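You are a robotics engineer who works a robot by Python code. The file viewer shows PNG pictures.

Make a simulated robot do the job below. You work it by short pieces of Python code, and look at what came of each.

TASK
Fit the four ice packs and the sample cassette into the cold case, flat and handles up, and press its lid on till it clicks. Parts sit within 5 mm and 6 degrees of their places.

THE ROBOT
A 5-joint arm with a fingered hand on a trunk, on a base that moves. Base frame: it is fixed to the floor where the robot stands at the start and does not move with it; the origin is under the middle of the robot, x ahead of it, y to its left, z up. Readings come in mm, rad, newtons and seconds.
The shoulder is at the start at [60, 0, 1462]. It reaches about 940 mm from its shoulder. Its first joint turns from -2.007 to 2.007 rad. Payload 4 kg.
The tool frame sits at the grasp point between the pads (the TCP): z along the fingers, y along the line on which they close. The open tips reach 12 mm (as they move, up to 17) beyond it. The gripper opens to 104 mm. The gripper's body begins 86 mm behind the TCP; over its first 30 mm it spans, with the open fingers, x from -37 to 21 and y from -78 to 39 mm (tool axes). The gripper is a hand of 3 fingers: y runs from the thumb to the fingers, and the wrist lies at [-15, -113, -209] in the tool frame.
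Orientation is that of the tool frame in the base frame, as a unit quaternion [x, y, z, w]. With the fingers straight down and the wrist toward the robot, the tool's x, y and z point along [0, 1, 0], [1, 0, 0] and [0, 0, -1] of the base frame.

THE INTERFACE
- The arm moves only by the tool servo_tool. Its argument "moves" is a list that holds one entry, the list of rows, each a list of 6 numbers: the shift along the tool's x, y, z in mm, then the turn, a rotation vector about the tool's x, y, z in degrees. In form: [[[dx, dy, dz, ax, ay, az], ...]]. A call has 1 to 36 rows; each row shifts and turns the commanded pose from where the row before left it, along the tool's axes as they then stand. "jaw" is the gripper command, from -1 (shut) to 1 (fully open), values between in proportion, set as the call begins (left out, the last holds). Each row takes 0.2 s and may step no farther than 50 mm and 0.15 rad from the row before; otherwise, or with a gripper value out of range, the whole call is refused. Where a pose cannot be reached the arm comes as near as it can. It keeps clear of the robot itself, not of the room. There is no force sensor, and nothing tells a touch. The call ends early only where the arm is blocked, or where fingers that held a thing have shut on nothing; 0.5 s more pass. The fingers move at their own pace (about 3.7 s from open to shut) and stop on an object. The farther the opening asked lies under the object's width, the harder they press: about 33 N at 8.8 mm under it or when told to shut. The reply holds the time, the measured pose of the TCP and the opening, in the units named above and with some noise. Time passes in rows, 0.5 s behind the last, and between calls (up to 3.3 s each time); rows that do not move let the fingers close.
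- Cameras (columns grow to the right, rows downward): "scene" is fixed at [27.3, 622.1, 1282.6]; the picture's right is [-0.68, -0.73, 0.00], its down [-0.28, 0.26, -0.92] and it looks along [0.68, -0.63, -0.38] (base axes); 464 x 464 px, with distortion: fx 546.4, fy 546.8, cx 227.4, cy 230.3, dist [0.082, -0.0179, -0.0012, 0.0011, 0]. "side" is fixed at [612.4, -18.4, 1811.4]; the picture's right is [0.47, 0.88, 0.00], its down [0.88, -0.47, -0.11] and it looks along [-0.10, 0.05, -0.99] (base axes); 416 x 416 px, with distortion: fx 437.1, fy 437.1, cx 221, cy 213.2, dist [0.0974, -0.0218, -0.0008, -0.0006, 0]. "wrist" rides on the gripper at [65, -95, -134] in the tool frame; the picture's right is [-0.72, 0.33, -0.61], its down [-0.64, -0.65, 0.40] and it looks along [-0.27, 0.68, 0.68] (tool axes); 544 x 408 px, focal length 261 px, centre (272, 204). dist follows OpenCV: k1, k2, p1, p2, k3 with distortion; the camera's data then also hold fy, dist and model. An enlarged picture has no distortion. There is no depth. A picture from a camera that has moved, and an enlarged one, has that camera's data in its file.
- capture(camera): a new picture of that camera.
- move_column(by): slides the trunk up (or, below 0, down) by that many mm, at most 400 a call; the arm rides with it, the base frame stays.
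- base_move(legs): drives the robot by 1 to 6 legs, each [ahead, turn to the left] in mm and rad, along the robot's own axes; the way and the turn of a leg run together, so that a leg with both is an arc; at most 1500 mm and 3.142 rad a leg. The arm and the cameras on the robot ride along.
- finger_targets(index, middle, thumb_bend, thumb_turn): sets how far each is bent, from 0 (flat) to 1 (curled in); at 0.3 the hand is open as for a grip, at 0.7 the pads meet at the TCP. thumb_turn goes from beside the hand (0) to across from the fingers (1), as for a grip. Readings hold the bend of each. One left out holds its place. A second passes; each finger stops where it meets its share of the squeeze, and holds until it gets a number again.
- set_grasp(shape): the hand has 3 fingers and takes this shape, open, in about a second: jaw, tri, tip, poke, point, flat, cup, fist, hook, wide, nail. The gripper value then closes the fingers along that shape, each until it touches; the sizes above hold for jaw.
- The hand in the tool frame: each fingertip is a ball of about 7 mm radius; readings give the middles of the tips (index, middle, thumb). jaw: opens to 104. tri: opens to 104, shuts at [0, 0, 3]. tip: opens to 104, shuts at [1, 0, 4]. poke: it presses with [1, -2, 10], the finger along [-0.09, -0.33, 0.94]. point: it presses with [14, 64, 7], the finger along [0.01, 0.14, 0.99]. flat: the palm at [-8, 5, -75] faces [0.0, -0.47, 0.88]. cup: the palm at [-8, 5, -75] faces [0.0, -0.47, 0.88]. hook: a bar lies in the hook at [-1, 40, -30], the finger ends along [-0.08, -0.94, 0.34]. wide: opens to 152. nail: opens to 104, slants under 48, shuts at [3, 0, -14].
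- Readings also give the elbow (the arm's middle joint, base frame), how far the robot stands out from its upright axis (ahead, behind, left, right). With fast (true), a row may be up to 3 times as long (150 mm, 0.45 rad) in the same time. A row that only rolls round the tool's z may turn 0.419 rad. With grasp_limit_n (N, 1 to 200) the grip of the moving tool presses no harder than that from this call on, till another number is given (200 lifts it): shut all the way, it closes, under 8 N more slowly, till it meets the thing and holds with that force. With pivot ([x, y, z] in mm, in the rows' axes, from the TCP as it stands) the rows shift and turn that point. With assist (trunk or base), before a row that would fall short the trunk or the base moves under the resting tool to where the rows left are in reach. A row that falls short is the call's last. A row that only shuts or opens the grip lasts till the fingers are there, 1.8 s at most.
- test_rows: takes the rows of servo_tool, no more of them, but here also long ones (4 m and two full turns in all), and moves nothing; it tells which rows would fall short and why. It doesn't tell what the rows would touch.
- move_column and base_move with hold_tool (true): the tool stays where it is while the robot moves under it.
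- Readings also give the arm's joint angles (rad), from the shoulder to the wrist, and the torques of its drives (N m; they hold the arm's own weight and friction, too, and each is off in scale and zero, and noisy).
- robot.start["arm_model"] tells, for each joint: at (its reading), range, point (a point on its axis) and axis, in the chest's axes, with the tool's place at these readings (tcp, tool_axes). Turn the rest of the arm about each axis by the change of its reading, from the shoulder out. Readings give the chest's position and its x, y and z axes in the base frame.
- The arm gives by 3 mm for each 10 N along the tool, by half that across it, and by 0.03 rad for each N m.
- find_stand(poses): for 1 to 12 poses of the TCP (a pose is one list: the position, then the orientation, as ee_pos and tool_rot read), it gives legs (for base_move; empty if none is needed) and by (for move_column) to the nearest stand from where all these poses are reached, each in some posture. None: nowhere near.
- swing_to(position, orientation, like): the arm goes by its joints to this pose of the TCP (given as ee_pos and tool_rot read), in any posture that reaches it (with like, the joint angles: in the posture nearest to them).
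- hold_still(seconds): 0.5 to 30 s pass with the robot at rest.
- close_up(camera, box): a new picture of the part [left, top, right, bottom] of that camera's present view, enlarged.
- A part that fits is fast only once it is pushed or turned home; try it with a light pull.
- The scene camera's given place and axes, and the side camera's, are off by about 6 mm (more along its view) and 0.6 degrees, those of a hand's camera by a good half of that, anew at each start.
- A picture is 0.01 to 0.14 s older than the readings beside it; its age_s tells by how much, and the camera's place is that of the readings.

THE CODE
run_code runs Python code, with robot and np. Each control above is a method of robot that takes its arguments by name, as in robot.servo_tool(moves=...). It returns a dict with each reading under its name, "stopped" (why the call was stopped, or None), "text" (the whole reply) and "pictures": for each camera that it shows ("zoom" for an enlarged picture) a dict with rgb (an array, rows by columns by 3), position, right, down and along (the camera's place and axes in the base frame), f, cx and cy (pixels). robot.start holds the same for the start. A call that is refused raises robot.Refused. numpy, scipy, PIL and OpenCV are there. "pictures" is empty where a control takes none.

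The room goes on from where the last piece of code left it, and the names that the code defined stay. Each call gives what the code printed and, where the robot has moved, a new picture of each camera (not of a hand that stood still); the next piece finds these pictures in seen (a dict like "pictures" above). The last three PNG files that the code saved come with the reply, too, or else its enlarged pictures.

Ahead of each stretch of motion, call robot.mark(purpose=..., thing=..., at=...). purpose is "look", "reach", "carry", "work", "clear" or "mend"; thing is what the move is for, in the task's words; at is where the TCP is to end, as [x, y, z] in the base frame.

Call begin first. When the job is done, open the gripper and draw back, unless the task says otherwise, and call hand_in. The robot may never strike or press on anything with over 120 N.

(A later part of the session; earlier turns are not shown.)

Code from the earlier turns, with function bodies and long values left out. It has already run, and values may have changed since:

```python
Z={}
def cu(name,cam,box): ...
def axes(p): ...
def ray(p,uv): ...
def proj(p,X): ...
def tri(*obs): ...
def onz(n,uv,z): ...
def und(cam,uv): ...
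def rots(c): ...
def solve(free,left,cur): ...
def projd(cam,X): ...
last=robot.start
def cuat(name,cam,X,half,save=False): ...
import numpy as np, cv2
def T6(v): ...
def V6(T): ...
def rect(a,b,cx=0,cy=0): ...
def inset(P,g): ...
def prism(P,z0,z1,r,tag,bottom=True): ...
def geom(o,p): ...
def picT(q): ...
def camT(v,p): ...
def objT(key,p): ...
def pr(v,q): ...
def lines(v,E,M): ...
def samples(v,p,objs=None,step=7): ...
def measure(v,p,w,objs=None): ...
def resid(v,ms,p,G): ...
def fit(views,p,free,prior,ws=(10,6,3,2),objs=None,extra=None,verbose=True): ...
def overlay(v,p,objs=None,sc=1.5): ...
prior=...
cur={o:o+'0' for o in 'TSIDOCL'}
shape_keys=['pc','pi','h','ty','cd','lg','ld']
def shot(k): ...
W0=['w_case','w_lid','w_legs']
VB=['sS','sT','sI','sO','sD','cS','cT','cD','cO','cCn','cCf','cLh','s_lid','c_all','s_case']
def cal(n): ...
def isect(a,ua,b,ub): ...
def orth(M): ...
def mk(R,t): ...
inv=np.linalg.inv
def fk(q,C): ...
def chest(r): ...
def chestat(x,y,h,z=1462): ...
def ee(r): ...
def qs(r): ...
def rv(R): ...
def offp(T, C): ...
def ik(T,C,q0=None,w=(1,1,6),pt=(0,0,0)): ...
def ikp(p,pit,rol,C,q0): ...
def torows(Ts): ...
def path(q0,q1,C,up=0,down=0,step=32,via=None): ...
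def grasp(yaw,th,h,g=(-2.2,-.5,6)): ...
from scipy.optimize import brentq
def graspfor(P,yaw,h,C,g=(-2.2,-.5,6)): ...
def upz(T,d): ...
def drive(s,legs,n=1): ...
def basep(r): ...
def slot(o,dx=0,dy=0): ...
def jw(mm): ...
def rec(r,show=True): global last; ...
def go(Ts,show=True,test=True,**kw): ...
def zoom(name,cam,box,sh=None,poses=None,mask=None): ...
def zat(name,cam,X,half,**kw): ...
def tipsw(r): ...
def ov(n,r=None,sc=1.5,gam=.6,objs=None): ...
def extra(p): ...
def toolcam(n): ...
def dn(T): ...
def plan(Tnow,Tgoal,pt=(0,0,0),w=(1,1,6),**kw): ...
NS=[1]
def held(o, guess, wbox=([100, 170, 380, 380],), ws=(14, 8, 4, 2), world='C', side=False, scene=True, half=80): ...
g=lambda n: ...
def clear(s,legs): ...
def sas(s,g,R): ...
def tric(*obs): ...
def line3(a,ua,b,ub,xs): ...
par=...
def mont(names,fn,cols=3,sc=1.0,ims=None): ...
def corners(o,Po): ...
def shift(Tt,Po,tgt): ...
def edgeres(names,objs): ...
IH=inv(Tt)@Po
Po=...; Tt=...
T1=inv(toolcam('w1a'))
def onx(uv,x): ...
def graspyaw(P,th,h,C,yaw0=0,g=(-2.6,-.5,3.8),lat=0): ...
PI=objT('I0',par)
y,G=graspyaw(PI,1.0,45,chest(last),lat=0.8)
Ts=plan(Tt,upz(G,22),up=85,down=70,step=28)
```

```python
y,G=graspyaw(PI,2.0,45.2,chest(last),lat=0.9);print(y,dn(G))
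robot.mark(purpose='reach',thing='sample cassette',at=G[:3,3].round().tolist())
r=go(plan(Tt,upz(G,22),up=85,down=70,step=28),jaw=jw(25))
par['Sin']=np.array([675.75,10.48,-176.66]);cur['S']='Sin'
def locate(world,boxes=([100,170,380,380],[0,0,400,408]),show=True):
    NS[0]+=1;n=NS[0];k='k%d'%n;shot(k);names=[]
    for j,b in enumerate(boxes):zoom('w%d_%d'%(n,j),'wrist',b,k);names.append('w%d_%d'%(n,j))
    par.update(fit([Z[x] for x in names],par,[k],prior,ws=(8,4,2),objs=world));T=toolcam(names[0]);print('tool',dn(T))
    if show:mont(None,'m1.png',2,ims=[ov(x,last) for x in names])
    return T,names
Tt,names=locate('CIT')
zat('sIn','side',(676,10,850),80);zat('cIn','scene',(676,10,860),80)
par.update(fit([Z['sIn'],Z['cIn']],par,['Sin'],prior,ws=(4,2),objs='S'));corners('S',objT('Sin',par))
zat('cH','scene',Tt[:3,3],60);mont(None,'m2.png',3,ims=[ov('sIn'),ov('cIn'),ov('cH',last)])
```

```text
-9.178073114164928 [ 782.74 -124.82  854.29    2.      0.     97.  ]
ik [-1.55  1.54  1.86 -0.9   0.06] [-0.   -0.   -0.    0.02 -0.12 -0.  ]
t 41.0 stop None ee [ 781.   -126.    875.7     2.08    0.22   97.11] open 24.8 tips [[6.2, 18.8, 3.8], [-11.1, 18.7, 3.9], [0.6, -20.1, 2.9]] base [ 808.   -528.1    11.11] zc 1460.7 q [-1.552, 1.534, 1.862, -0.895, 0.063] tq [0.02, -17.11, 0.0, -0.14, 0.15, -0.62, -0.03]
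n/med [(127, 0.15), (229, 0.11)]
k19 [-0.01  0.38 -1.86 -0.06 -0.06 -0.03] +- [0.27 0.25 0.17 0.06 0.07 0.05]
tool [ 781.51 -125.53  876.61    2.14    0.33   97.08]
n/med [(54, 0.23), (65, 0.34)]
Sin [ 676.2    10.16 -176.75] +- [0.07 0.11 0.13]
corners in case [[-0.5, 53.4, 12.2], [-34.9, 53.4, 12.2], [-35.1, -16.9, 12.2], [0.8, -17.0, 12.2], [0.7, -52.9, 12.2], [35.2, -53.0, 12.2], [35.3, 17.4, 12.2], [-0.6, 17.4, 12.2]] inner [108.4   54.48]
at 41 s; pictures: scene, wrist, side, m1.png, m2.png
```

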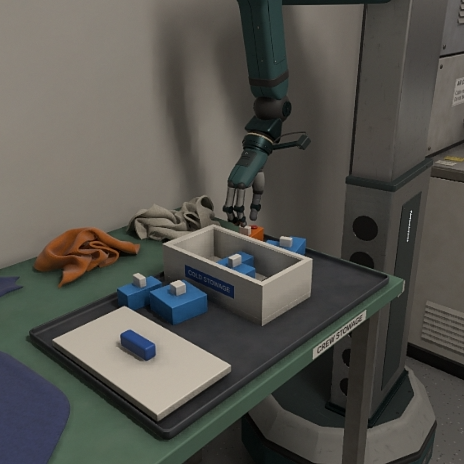

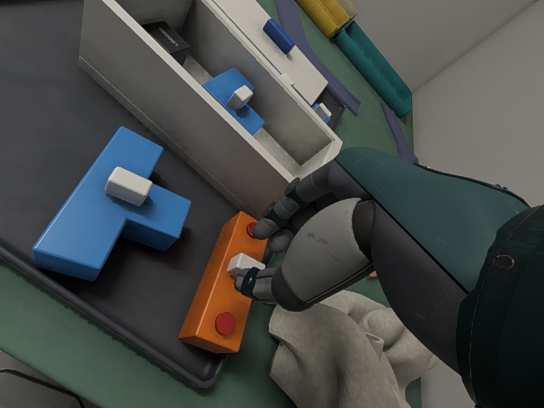

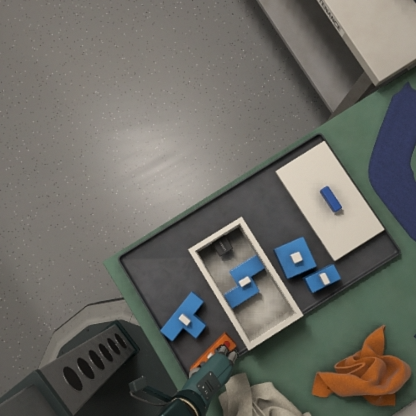

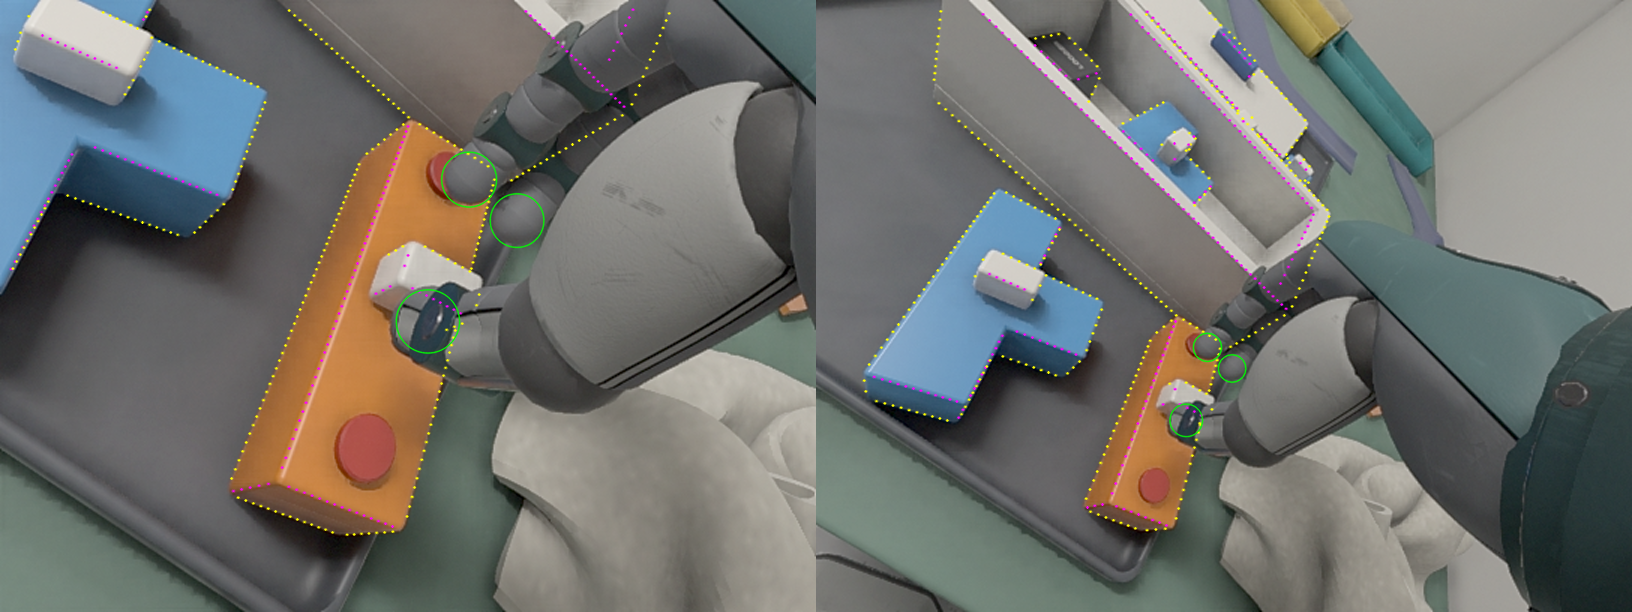

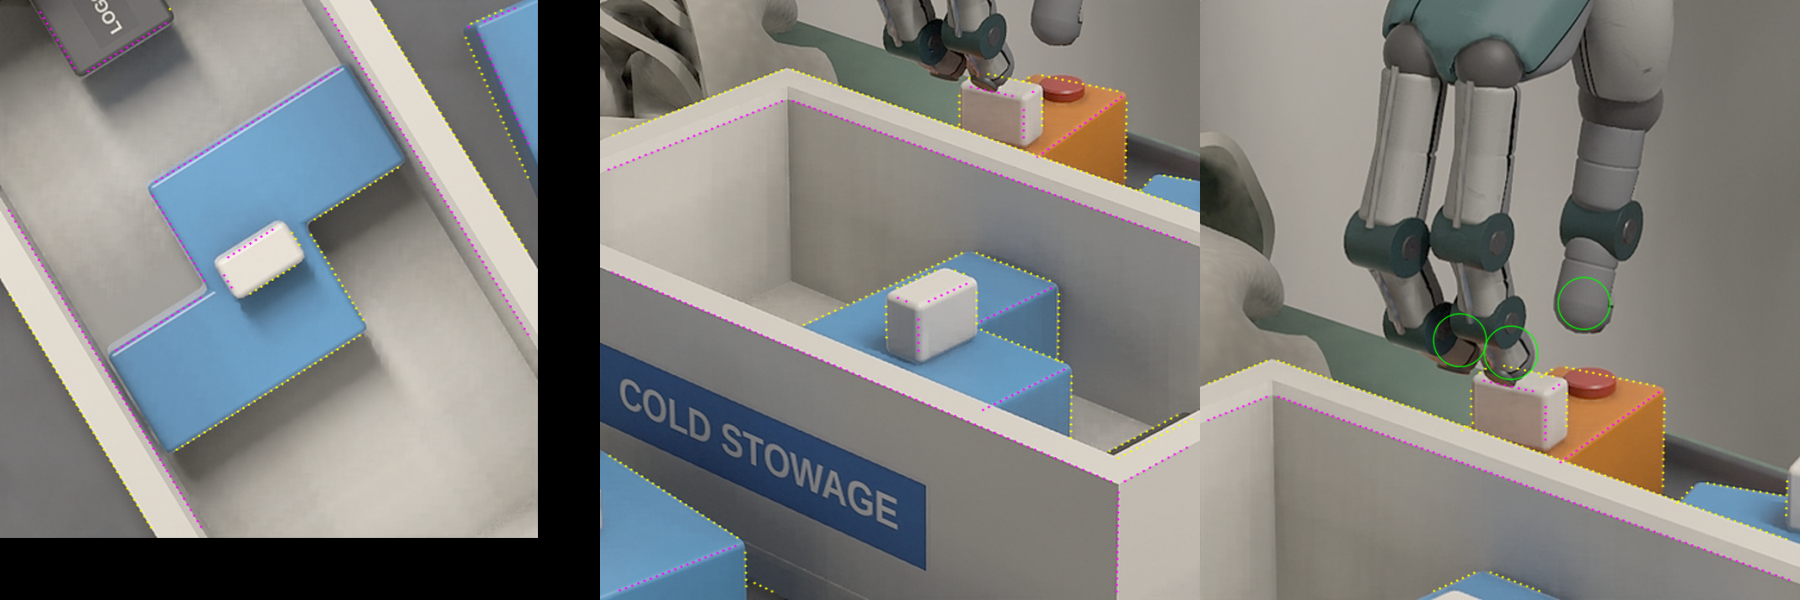

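```python
WV=W0+['w1b','w4_1','w8_1','w12_1','w14_1','w15_1','w19_0','w19_1'];KS=['k0','k1','k4','k8','k12','k14','k15','k19']
par=fit([Z[n] for n in VB[1:]+WV],par,['scene','side','wrist','z0']+KS+shape_keys+[o+'0' for o in 'TIDOCL'],prior,ws=(2.5,),extra=extra,objs='TIDOCL')
par.update(fit([Z['sIn'],Z['cIn']],par,['Sin'],prior,ws=(4,2),objs='S'));corners('S',objT('Sin',par))
Tt=toolcam('w19_0');PI=objT('I0',par);y,G=graspyaw(PI,2.0,45.2,chest(last),lat=0.9);print(dn(Tt),dn(G))
print((inv(PI)@G@np.array([[6,12,4,1],[-11.2,14,4,1],[0.2,-13,3,1]]).T).T)
```

```text
n/med [(156, 0.19), (172, 0.15), (245, 0.12), (206, 0.09), (45, 0.14), (273, 0.11), (212, 0.21), (240, 0.11), (320, 0.07), (263, 0.07), (142, 0.06), (194, 0.05), (232, 0.05), (390, 0.06), (303, 0.13), (241, 0.07), (85, 0.07), (391, 0.15), (306, 0.17), (353, 0.12), (269, 0.09), (348, 0.13), (360, 0.15), (129, 0.13), (251, 0.1)]
scene [-5.05 -2.69  2.22 -0.01 -0.16  0.48] +- [1.18 0.55 1.28 0.02 0.07 0.03]
side [ 1.44  2.09  4.66 -0.16  0.23 -0.04] +- [1.03 1.25 1.33 0.07 0.06 0.07]
wrist [ 1.14 -1.22 -7.3   0.07  0.37 -0.15] +- [0.42 0.35 0.46 0.06 0.06 0.06]
z0 [805.14] +- [0.54]
k0 [ 0.46 -0.01 -0.25 -0.02  0.03 -0.03] +- [0.38 0.39 0.42 0.06 0.06 0.05]
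k1 [-0.03  0.16  0.54  0.09 -0.04  0.06] +- [0.31 0.3  0.3  0.06 0.06 0.06]
k4 [-0.36  0.53  0.07  0.1  -0.06  0.1 ] +- [0.32 0.31 0.32 0.06 0.07 0.07]
k8 [-0.48 -0.06  0.45 -0.02 -0.05  0.03] +- [0.34 0.34 0.32 0.06 0.07 0.07]
k12 [-0.1  -0.03  0.29 -0.08  0.08 -0.03] +- [0.35 0.4  0.42 0.07 0.06 0.07]
k14 [ 0.37 -0.02 -0.59 -0.01  0.12 -0.08] +- [0.33 0.33 0.27 0.07 0.07 0.06]
k15 [ 0.01 -0.84 -0.02  0.06  0.04 -0.05] +- [0.3  0.31 0.28 0.06 0.07 0.06]
k19 [ 0.2   0.2  -0.61 -0.1  -0.03 -0.02] +- [0.34 0.36 0.3  0.07 0.08 0.06]
pc [35.94  0.74 33.46] +- [0.07 0.05 0.09]
pi [ 0.73 33.39] +- [0.05 0.15]
h [13.09 24.07 18.31 19.93] +- [0.14 0.16 0.09 0.13]
ty [-0.12] +- [0.11]
cd [241.23 133.43  73.72  12.18   3.    12.2 ] +- [0.34 0.18 0.11 0.04 0.04 4.  ]
lg [-89.94  34.02  45.42] +- [0.23 0.22 0.22]
ld [240.91 132.98   7.9   19.47  59.31  19.4   22.03] +- [0.38 0.23 0.2  0.1  0.39 0.29 0.18]
T0 [ 686.35 -139.41  -67.06] +- [0.32 0.3  0.1 ]
I0 [ 786.1  -123.94  106.23] +- [0.42 0.38 0.1 ]
D0 [752.02 165.44  87.86] +- [0.47 0.45 0.15]
O0 [684.31 134.86  -4.73] +- [0.4  0.38 0.12]
C0 [675.92  10.71   3.45] +- [0.31 0.28 0.07]
L0 [608.04 267.62   4.  ] +- [0.49 0.5  0.08]
n/med [(54, 0.22), (65, 0.31)]
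Sin [ 675.99   10.99 -176.67] +- [0.07 0.11 0.13]
corners in case [[-0.5, 53.4, 12.2], [-35.0, 53.5, 12.2], [-35.2, -16.9, 12.2], [0.8, -17.0, 12.2], [0.7, -52.9, 12.2], [35.2, -53.0, 12.2], [35.3, 17.4, 12.2], [-0.6, 17.5, 12.2]] inner [108.44  54.54]
[ 781.87 -124.49  875.98    2.11    0.34   97.05] [ 782.73 -124.    854.22    2.      0.     97.  ]
[[ 13.72   7.39  45.3    1.  ]
 [ 12.94  -9.9   44.7    1.  ]
 [-11.89   5.64  46.1    1.  ]]
at 41 s; pictures: none, as the robot has not moved
```

```python
r=go(plan(Tt,G,step=11),jaw=jw(21))
Tt,names=locate('CIT',show=False)
def tipsin(P,Tt): return (inv(P)@Tt@np.c_[np.array(last['fingertips']),np.ones(3)].T).T[:,:3]
err=V6(inv(G)@Tt);print(tipsin(PI,Tt),err)
if abs(err[0])<.8 and abs(err[2])<1.2:
    r=rec(robot.servo_tool(moves=[[[0]*6]],jaw=-1,grasp_limit_n=16));print(r['bend'])
    Tt,Po,names=held('I',PI,world='CT',side=True)
```

```text
ik [-1.55  1.6   1.79 -0.9   0.06] [ 0.    0.   -0.   -0.01  0.07  0.  ]
t 42.1 stop None ee [ 781.5  -125.3   854.1     2.19    0.1    97.  ] open 20.7 tips [[6.2, 15.2, 2.7], [-10.8, 16.4, 3.1], [0.5, -12.3, 1.8]] base [ 807.9  -528.1    11.11] zc 1460.7 q [-1.548, 1.599, 1.791, -0.895, 0.065] tq [0.23, -17.19, 0.14, -0.4, 0.11, -0.73, 0.04]
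n/med [(90, 0.77), (203, 0.12)]
k20 [ 0.77 -0.98 -0.61  0.12  0.06 -0.03] +- [0.28 0.26 0.19 0.07 0.07 0.06]
tool [ 782.95 -123.59  854.2     2.21   -0.01   96.9 ]
[[ 17.23   6.67  46.61]
 [ 15.67 -10.27  45.55]
 [-10.83   5.48  47.28]] [-0.28  0.37  0.01 -0.01  0.21  0.1 ]
t 43.4 stop None ee [ 781.3  -124.9   854.3     2.19    0.1    97.  ] open 13.2 tips [[5.4, 8.8, 2.6], [-11.4, 13.0, 2.2], [-0.2, -12.0, 1.8]] base [ 807.9  -528.     11.11] zc 1460.7 q [-1.548, 1.599, 1.791, -0.895, 0.065] tq [0.26, -16.78, -0.07, -0.42, 0.06, -0.67, 0.04]
[0.69, 0.66, 0.65, 1.0]
n/med [(49, 0.35), (247, 0.13)]
k21 [ 0.47 -0.86 -0.62  0.13  0.08  0.  ] +- [0.23 0.22 0.15 0.06 0.06 0.05]
n/med [(60, 0.05), (28, 0.05), (22, 0.31), (44, 0.06)]
Ih21 [ 784.74 -123.3   805.49    1.24    0.05  106.04] +- [0.08 0.13 0.17 0.26 0.25 0.1 ]
tool [ 782.59 -123.32  854.11    2.23   -0.04   96.89] in hand [ -0.27  -4.03 -48.5   -0.96   0.45   9.14] in case [ 100.55 -140.32    0.36    1.24    0.05  102.59]
tips in part [[10.1, 7.1, 46.1], [11.6, -10.2, 46.2], [-11.3, 4.9, 46.7]]
at 43 s; pictures: scene, wrist, side, m1.png
```

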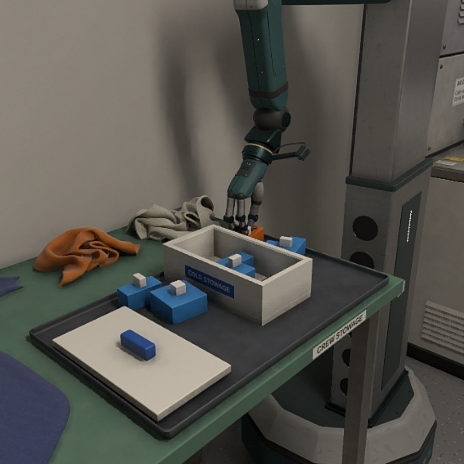

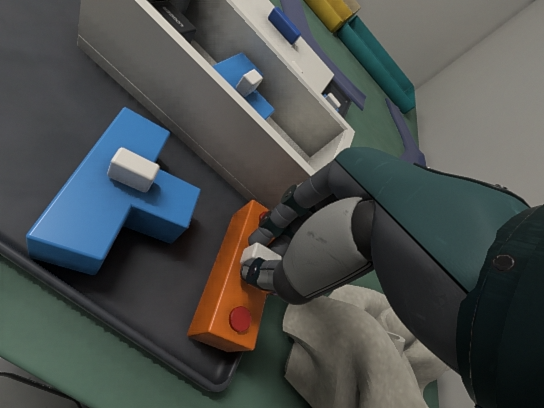

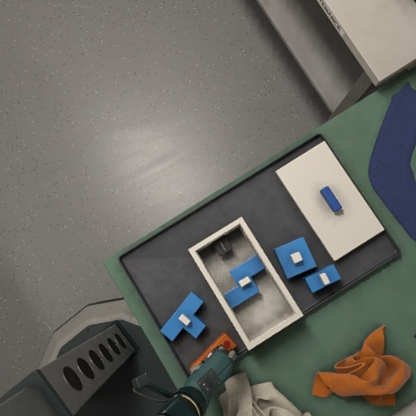

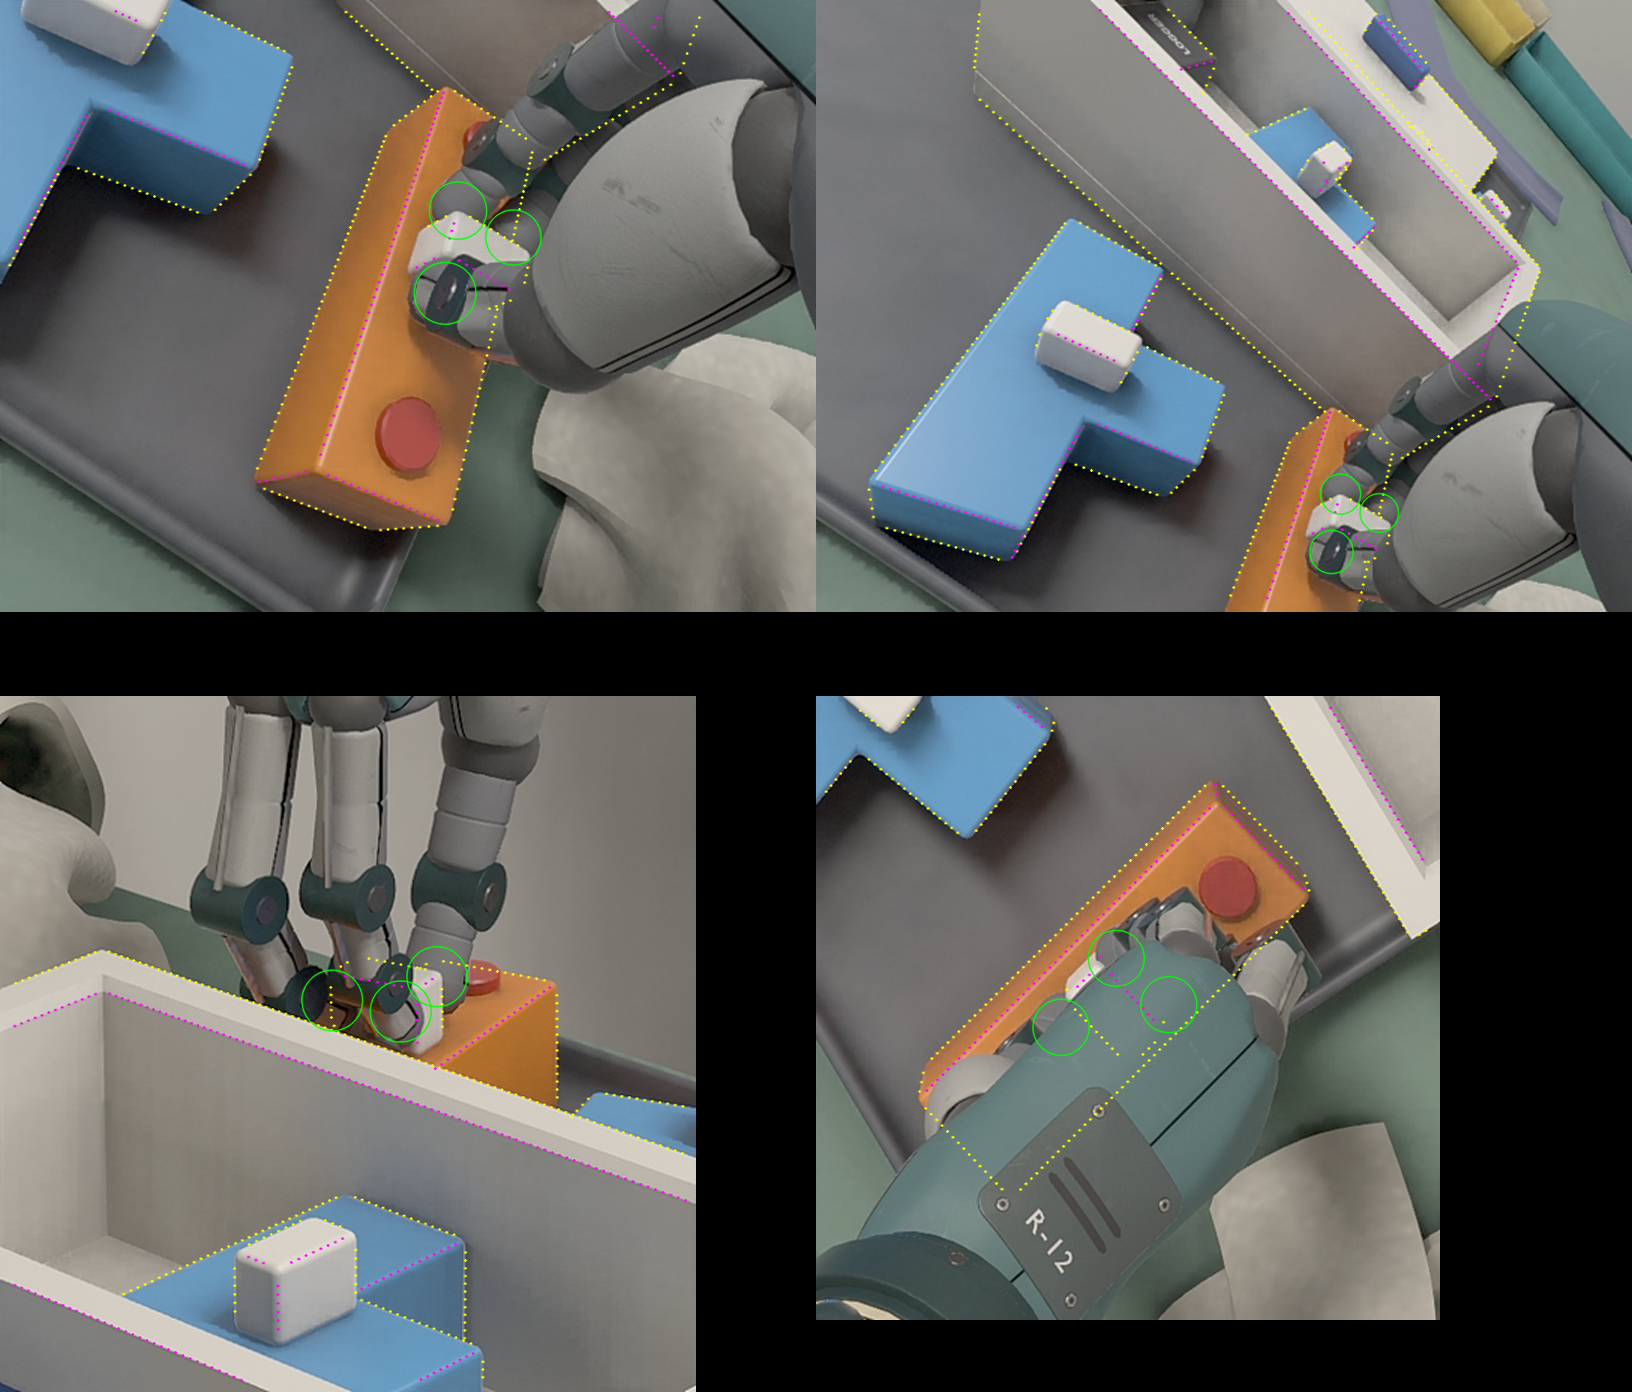

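```python
IH=inv(Tt)@Po;Gp=slot('I')@inv(IH)
robot.mark(purpose='carry',thing='sample cassette',at=Gp[:3,3].round().tolist())
r=go(plan(Tt,upz(Tt,30),step=13))
Tt,Po,names=held('I',ee(last)@IH,world='CT',side=True,ws=(20,14,8,4,2));IH=inv(Tt)@Po
```

```text
ik [-1.55  1.51  1.89 -0.9   0.06] [-0. -0. -0.  0. -0. -0.]
t 44.5 stop None ee [ 780.   -123.5   883.6     2.19    0.1    97.  ] open 11.8 tips [[5.4, 8.8, 2.6], [-10.6, 11.2, 3.0], [-0.3, -13.6, 2.1]] base [ 807.9  -528.1    11.11] zc 1460.7 q [-1.548, 1.51, 1.887, -0.904, 0.065] tq [-0.04, -16.99, -0.31, -0.25, 0.08, -0.6, -0.07]
n/med [(61, 0.27), (271, 0.08)]
k22 [ 0.12 -0.01 -1.44  0.12  0.01 -0.05] +- [0.25 0.22 0.17 0.05 0.06 0.05]
n/med [(71, 0.14), (28, 0.09), (45, 0.19), (44, 0.17)]
Ih22 [ 785.78 -123.75  835.79    0.69    0.74  104.12] +- [0.08 0.09 0.11 0.29 0.17 0.1 ]
tool [ 782.93 -122.95  884.46    2.2     0.     96.87] in hand [ -1.13  -4.6  -48.53  -1.49   1.02   7.21] in case [ 101.56 -140.83   30.66    0.69    0.74  100.67]
tips in part [[10.3, 7.5, 46.3], [10.7, -8.7, 45.5], [-12.6, 4.6, 46.3]]
at 45 s; pictures: scene, wrist, side, m1.png
```

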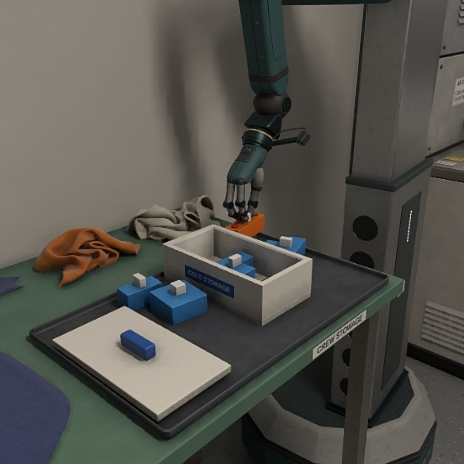

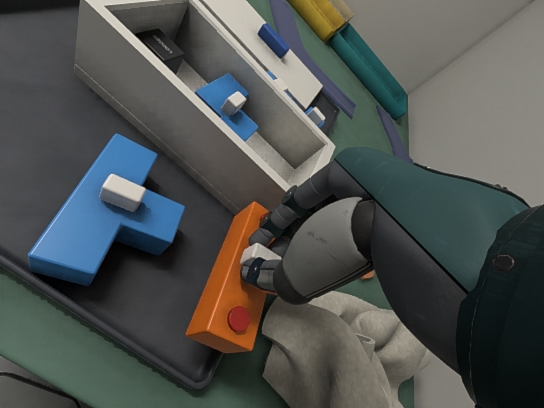

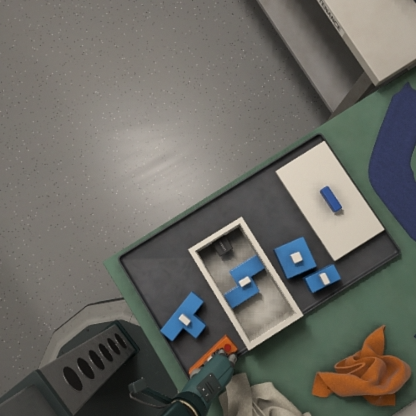

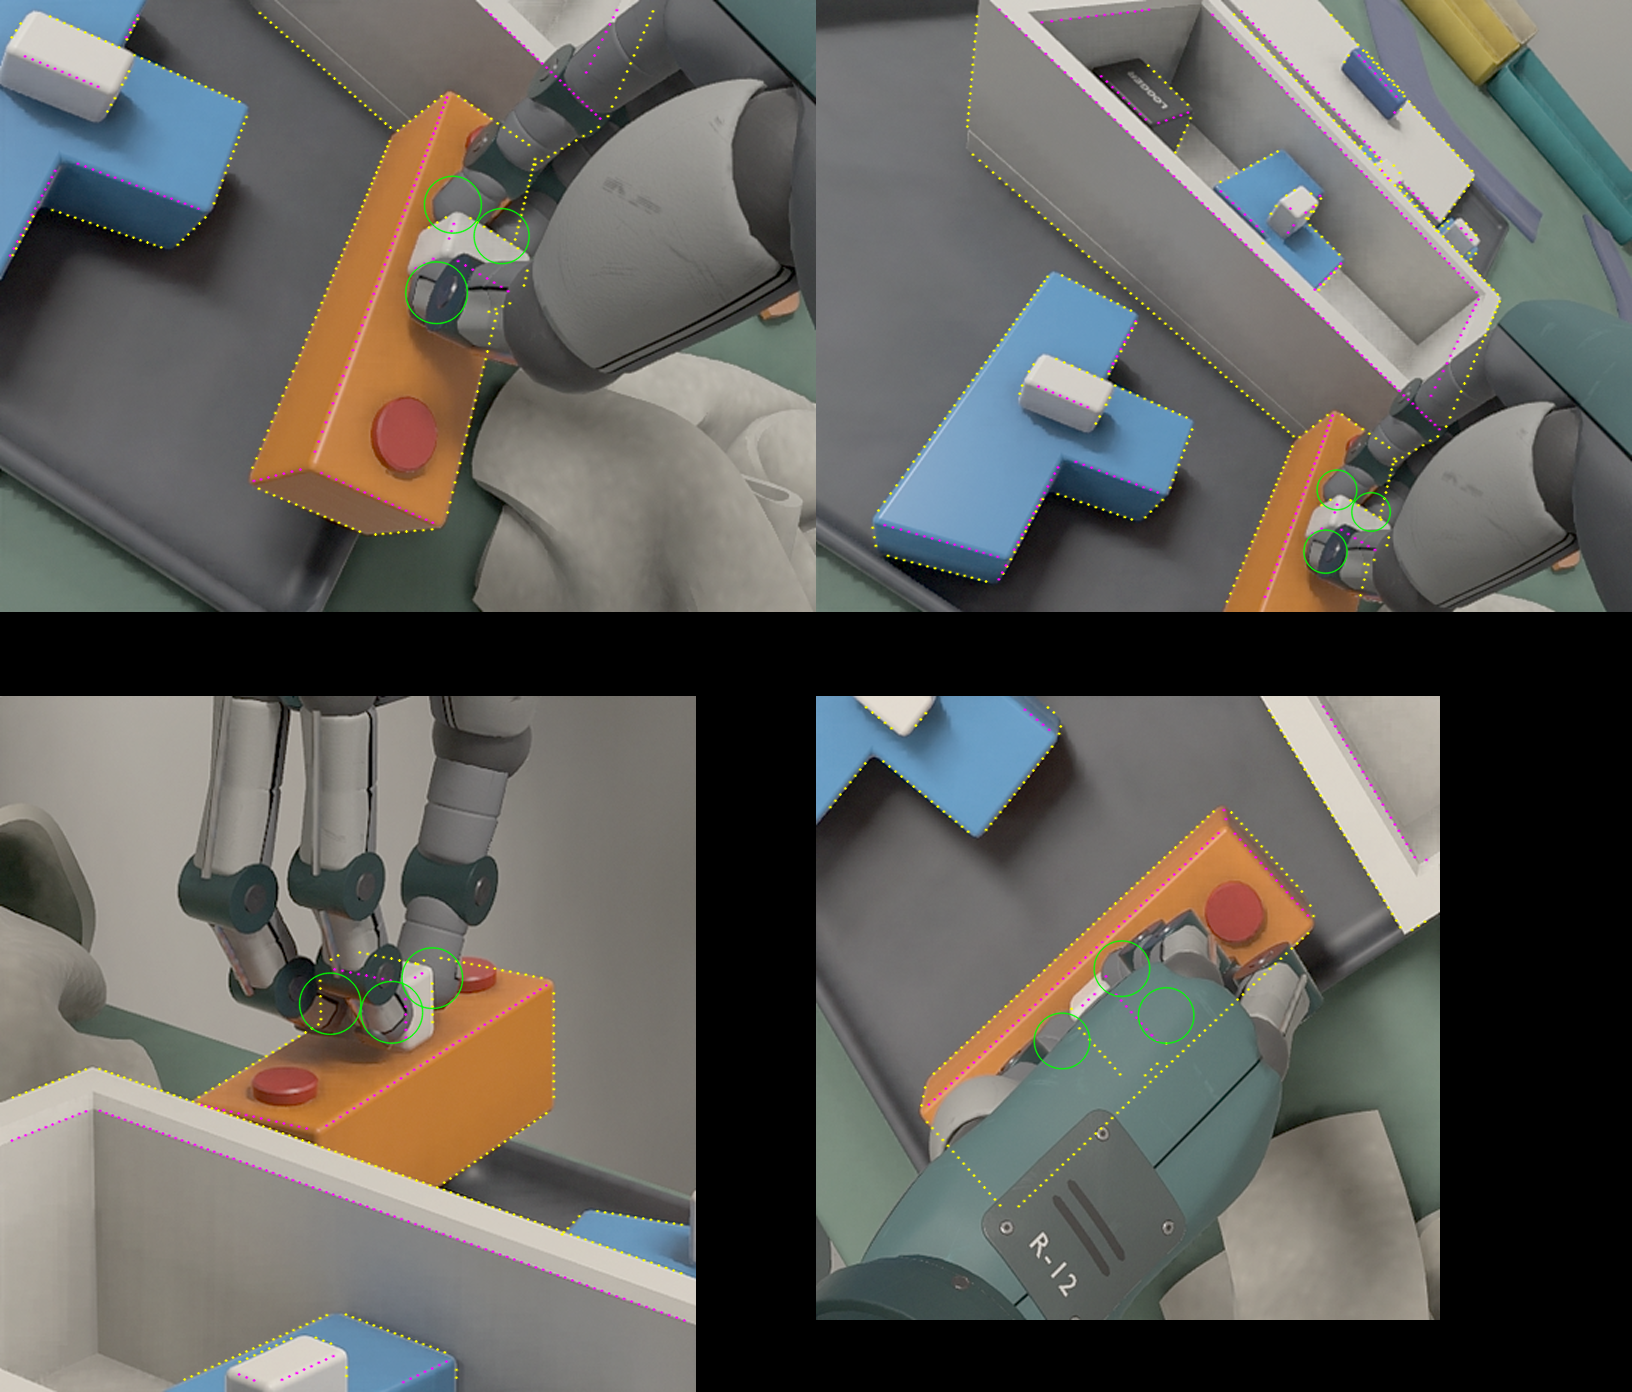

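```python
Gp=slot('I')@inv(IH)
yb=brentq(lambda y:offp(Gp,chestat(100,y,-85)),-600,600);ST=(100,yb,-85)
qh,e=ik(upz(Gp,84),chestat(*ST),pt=IH[:3,3]);print(ST,qh,e)
legs=sas(basep(last),ST,380);print(legs,clear(basep(last),legs))
print([fk(qh,chestat(*s))[:2,3].round().tolist() for s in drive(basep(last),legs,3)])
Ts=path(qs(last),qh,chest(last),up=95,step=30);print([(t@IH)[:3,3].round().tolist() for t in Ts])
```

```text
(100, 114.63984606411168, -85) [-1.45  1.43  1.34 -0.29  0.05] [-0. -0. -0.  0. -0.  0.]
[[-230.0487228179082, 0.0], [-637.4251862475767, -1.6774347006515176], [-348.6357144163761, 0.0]] {'leg': np.float64(354.0), 'backleg': np.float64(411.0), 'wall': np.float64(338.0), 'rack': np.float64(471.0), 'bench': np.float64(335.0)}
[[727.0, 88.0], [652.0, 74.0], [576.0, 59.0], [703.0, -16.0], [771.0, -147.0], [759.0, -294.0], [749.0, -178.0], [738.0, -63.0], [728.0, 53.0]]
[[784.0, -124.0, 835.0], [784.0, -124.0, 842.0], [784.0, -123.0, 857.0], [785.0, -118.0, 879.0], [786.0, -100.0, 898.0], [789.0, -74.0, 906.0], [791.0, -48.0, 910.0], [794.0, -21.0, 910.0], [796.0, 5.0, 909.0], [799.0, 32.0, 908.0], [801.0, 58.0, 905.0], [803.0, 80.0, 903.0], [805.0, 95.0, 901.0], [806.0, 103.0, 900.0]]
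at 45 s; pictures: none, as the robot has not moved
```

```python
r=go(Ts)
r=rec(robot.base_move(legs=legs[:2]))
Tt,Po,names=held('I',ee(last)@IH,world='CT',side=True,ws=(20,14,8,4,2));IH=inv(Tt)@Po
Gp=slot('I')@inv(IH)
d=brentq(lambda d:offp(Gp,chestat(*drive(basep(last),[[d,0]])[-1])),-800,300);print(d,drive(basep(last),[[d,0]]),clear(basep(last),[[d,0]]))
```

```text
t 47.5 stop None ee [804.4  102.9  949.2    1.47  -0.72  92.63] open 11.7 tips [[5.4, 8.8, 2.6], [-11.9, 12.3, 3.1], [-0.6, -13.5, 2.3]] base [ 807.9  -527.9    11.11] zc 1460.7 q [-1.454, 1.426, 1.339, -0.283, 0.038] tq [-0.12, -21.41, 0.3, -3.96, 0.07, -0.76, 0.01]
t 53.3 stop None ee [ 763.5  -305.4   950.4     1.66   -0.73   -5.36] open 12.2 tips [[5.4, 8.8, 2.6], [-10.4, 12.0, 2.8], [-0.6, -13.5, 2.3]] base [ 138.7  -226.8   -86.55] zc 1462.1 q [-1.454, 1.426, 1.34, -0.284, 0.045] tq [0.04, -22.05, 0.46, -4.47, 0.1, -0.86, 0.0]
n/med [(2, 0.92)]
k23 [ 0.14  0.01  0.14  0.01  0.05 -0.01] +- [0.47 0.5  0.47 0.12 0.1  0.12]
n/med [(48, 0.06), (22, 0.12), (87, 0.2), (35, 0.46)]
Ih23 [ 761.7  -309.23  902.26   -0.09   -0.02    2.48] +- [0.11 0.1  0.1  0.38 0.15 0.16]
tool [ 764.52 -305.33  950.43    1.52   -0.73   -5.46] in hand [ -3.04  -5.42 -48.01  -1.49   0.9    7.93] in case [  66.35 -324.53   97.13   -0.09   -0.02   -0.97]
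tips in part [[12.5, 7.9, 45.8], [13.5, -8.2, 45.2], [-10.4, 5.0, 45.7]]
-349.8847426453091 [[117.64 122.45 -86.55]] {'leg': np.float64(364.0), 'backleg': np.float64(883.0), 'wall': np.float64(957.0), 'rack': np.float64(841.0), 'bench': np.float64(329.0)}
at 53 s; pictures: scene, wrist, side, m1.png
```

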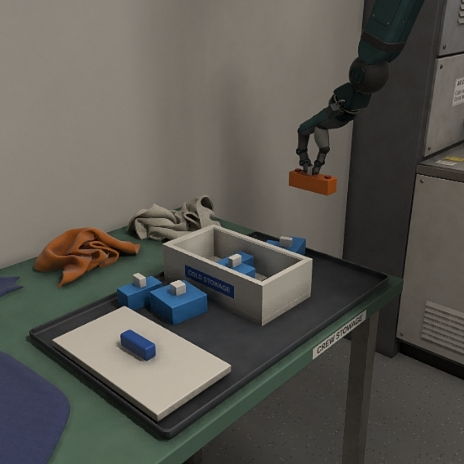

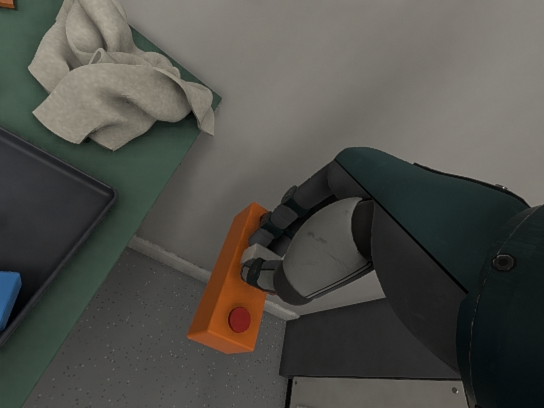

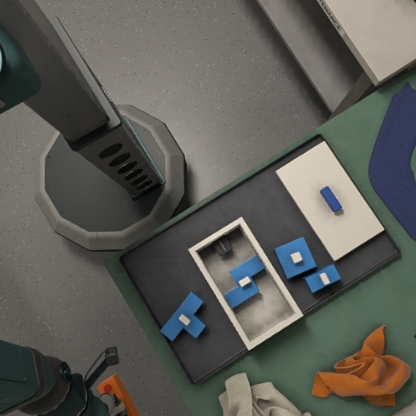

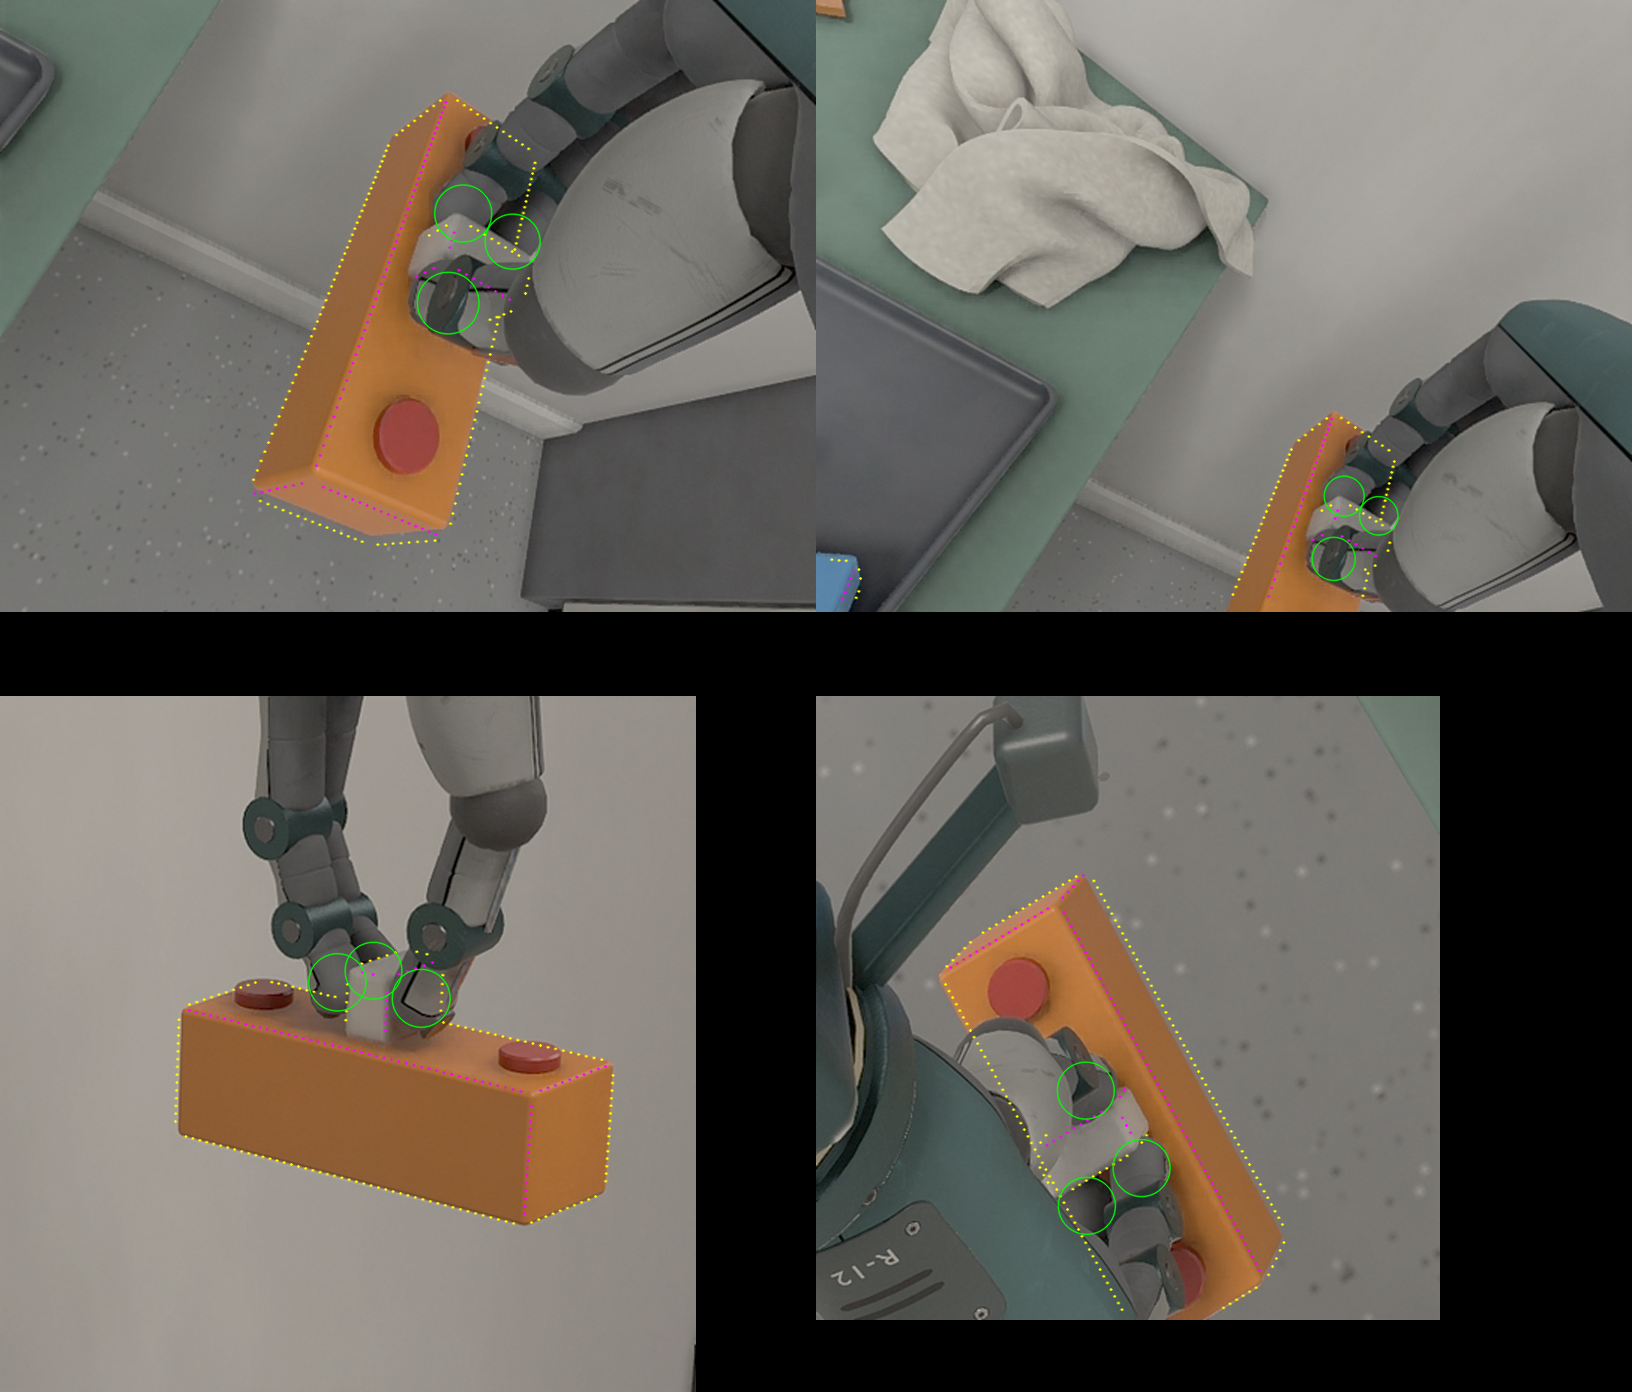

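```python
Z['w23']=dict(seen['wrist'],cam='wrist');print('skirting',[onz(cal('w23'),uv,0)[:2] for uv in [(128,246),(205,284),(285,321),(279,376)]])
r=rec(robot.base_move(legs=[[-348,0]]))
Tt,Po,names=held('I',ee(last)@IH@T6([1.5,0.5,0,0,0,0]),wbox=([100,170,380,380],[0,100,400,408]),world='CODS',side=True,ws=(20,14,8,4,2));IH=inv(Tt)@Po
Gp=slot('I')@inv(IH);print(dn(Gp),offp(Gp,chest(last)));corners('I',Po)
```

```text
skirting [array([1095.73, -222.09]), array([1112.94, -570.03]), array([ 1146.83, -1029.7 ]), array([  915.26, -1059.84])]
t 55.7 stop None ee [744.6   36.8  949.8    1.74  -0.65  -5.52] open 12.2 tips [[5.4, 8.8, 2.6], [-10.4, 12.0, 2.8], [-0.6, -13.5, 2.3]] base [117.6  116.9  -86.76] zc 1462.1 q [-1.452, 1.426, 1.34, -0.284, 0.045] tq [-0.72, -22.09, -0.05, -4.4, 0.1, -0.78, 0.02]
n/med [(272, 0.13), (312, 0.12), (183, 0.13)]
k24 [ 0.32  0.62  0.32 -0.04  0.06  0.02] +- [0.21 0.28 0.18 0.06 0.05 0.04]
n/med [(55, 0.2), (39, 0.13), (28, 0.13), (91, 0.17)]
Ih24 [743.58  30.46 901.39  -0.48   0.2    2.03] +- [0.14 0.1  0.11 0.29 0.14 0.11]
tool [744.43  34.46 950.12   1.51  -0.71  -5.69] in hand [ -1.05  -5.35 -48.6   -1.88   1.11   7.69] in case [68.72 15.64 96.25 -0.48  0.2  -1.42]
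tips in part [[10.3, 7.8, 46.5], [11.4, -8.3, 45.8], [-12.6, 4.9, 46.3]]
[728.26  53.5  866.11   2.01  -0.84  -4.27] 3.096966846042946
corners in case [[15.1, -0.3, 96.6], [121.4, -2.9, 96.2], [122.3, 31.5, 95.9], [16.0, 34.2, 96.3]] inner [108.44  54.54]
at 56 s; pictures: scene, wrist, side, m1.png
```

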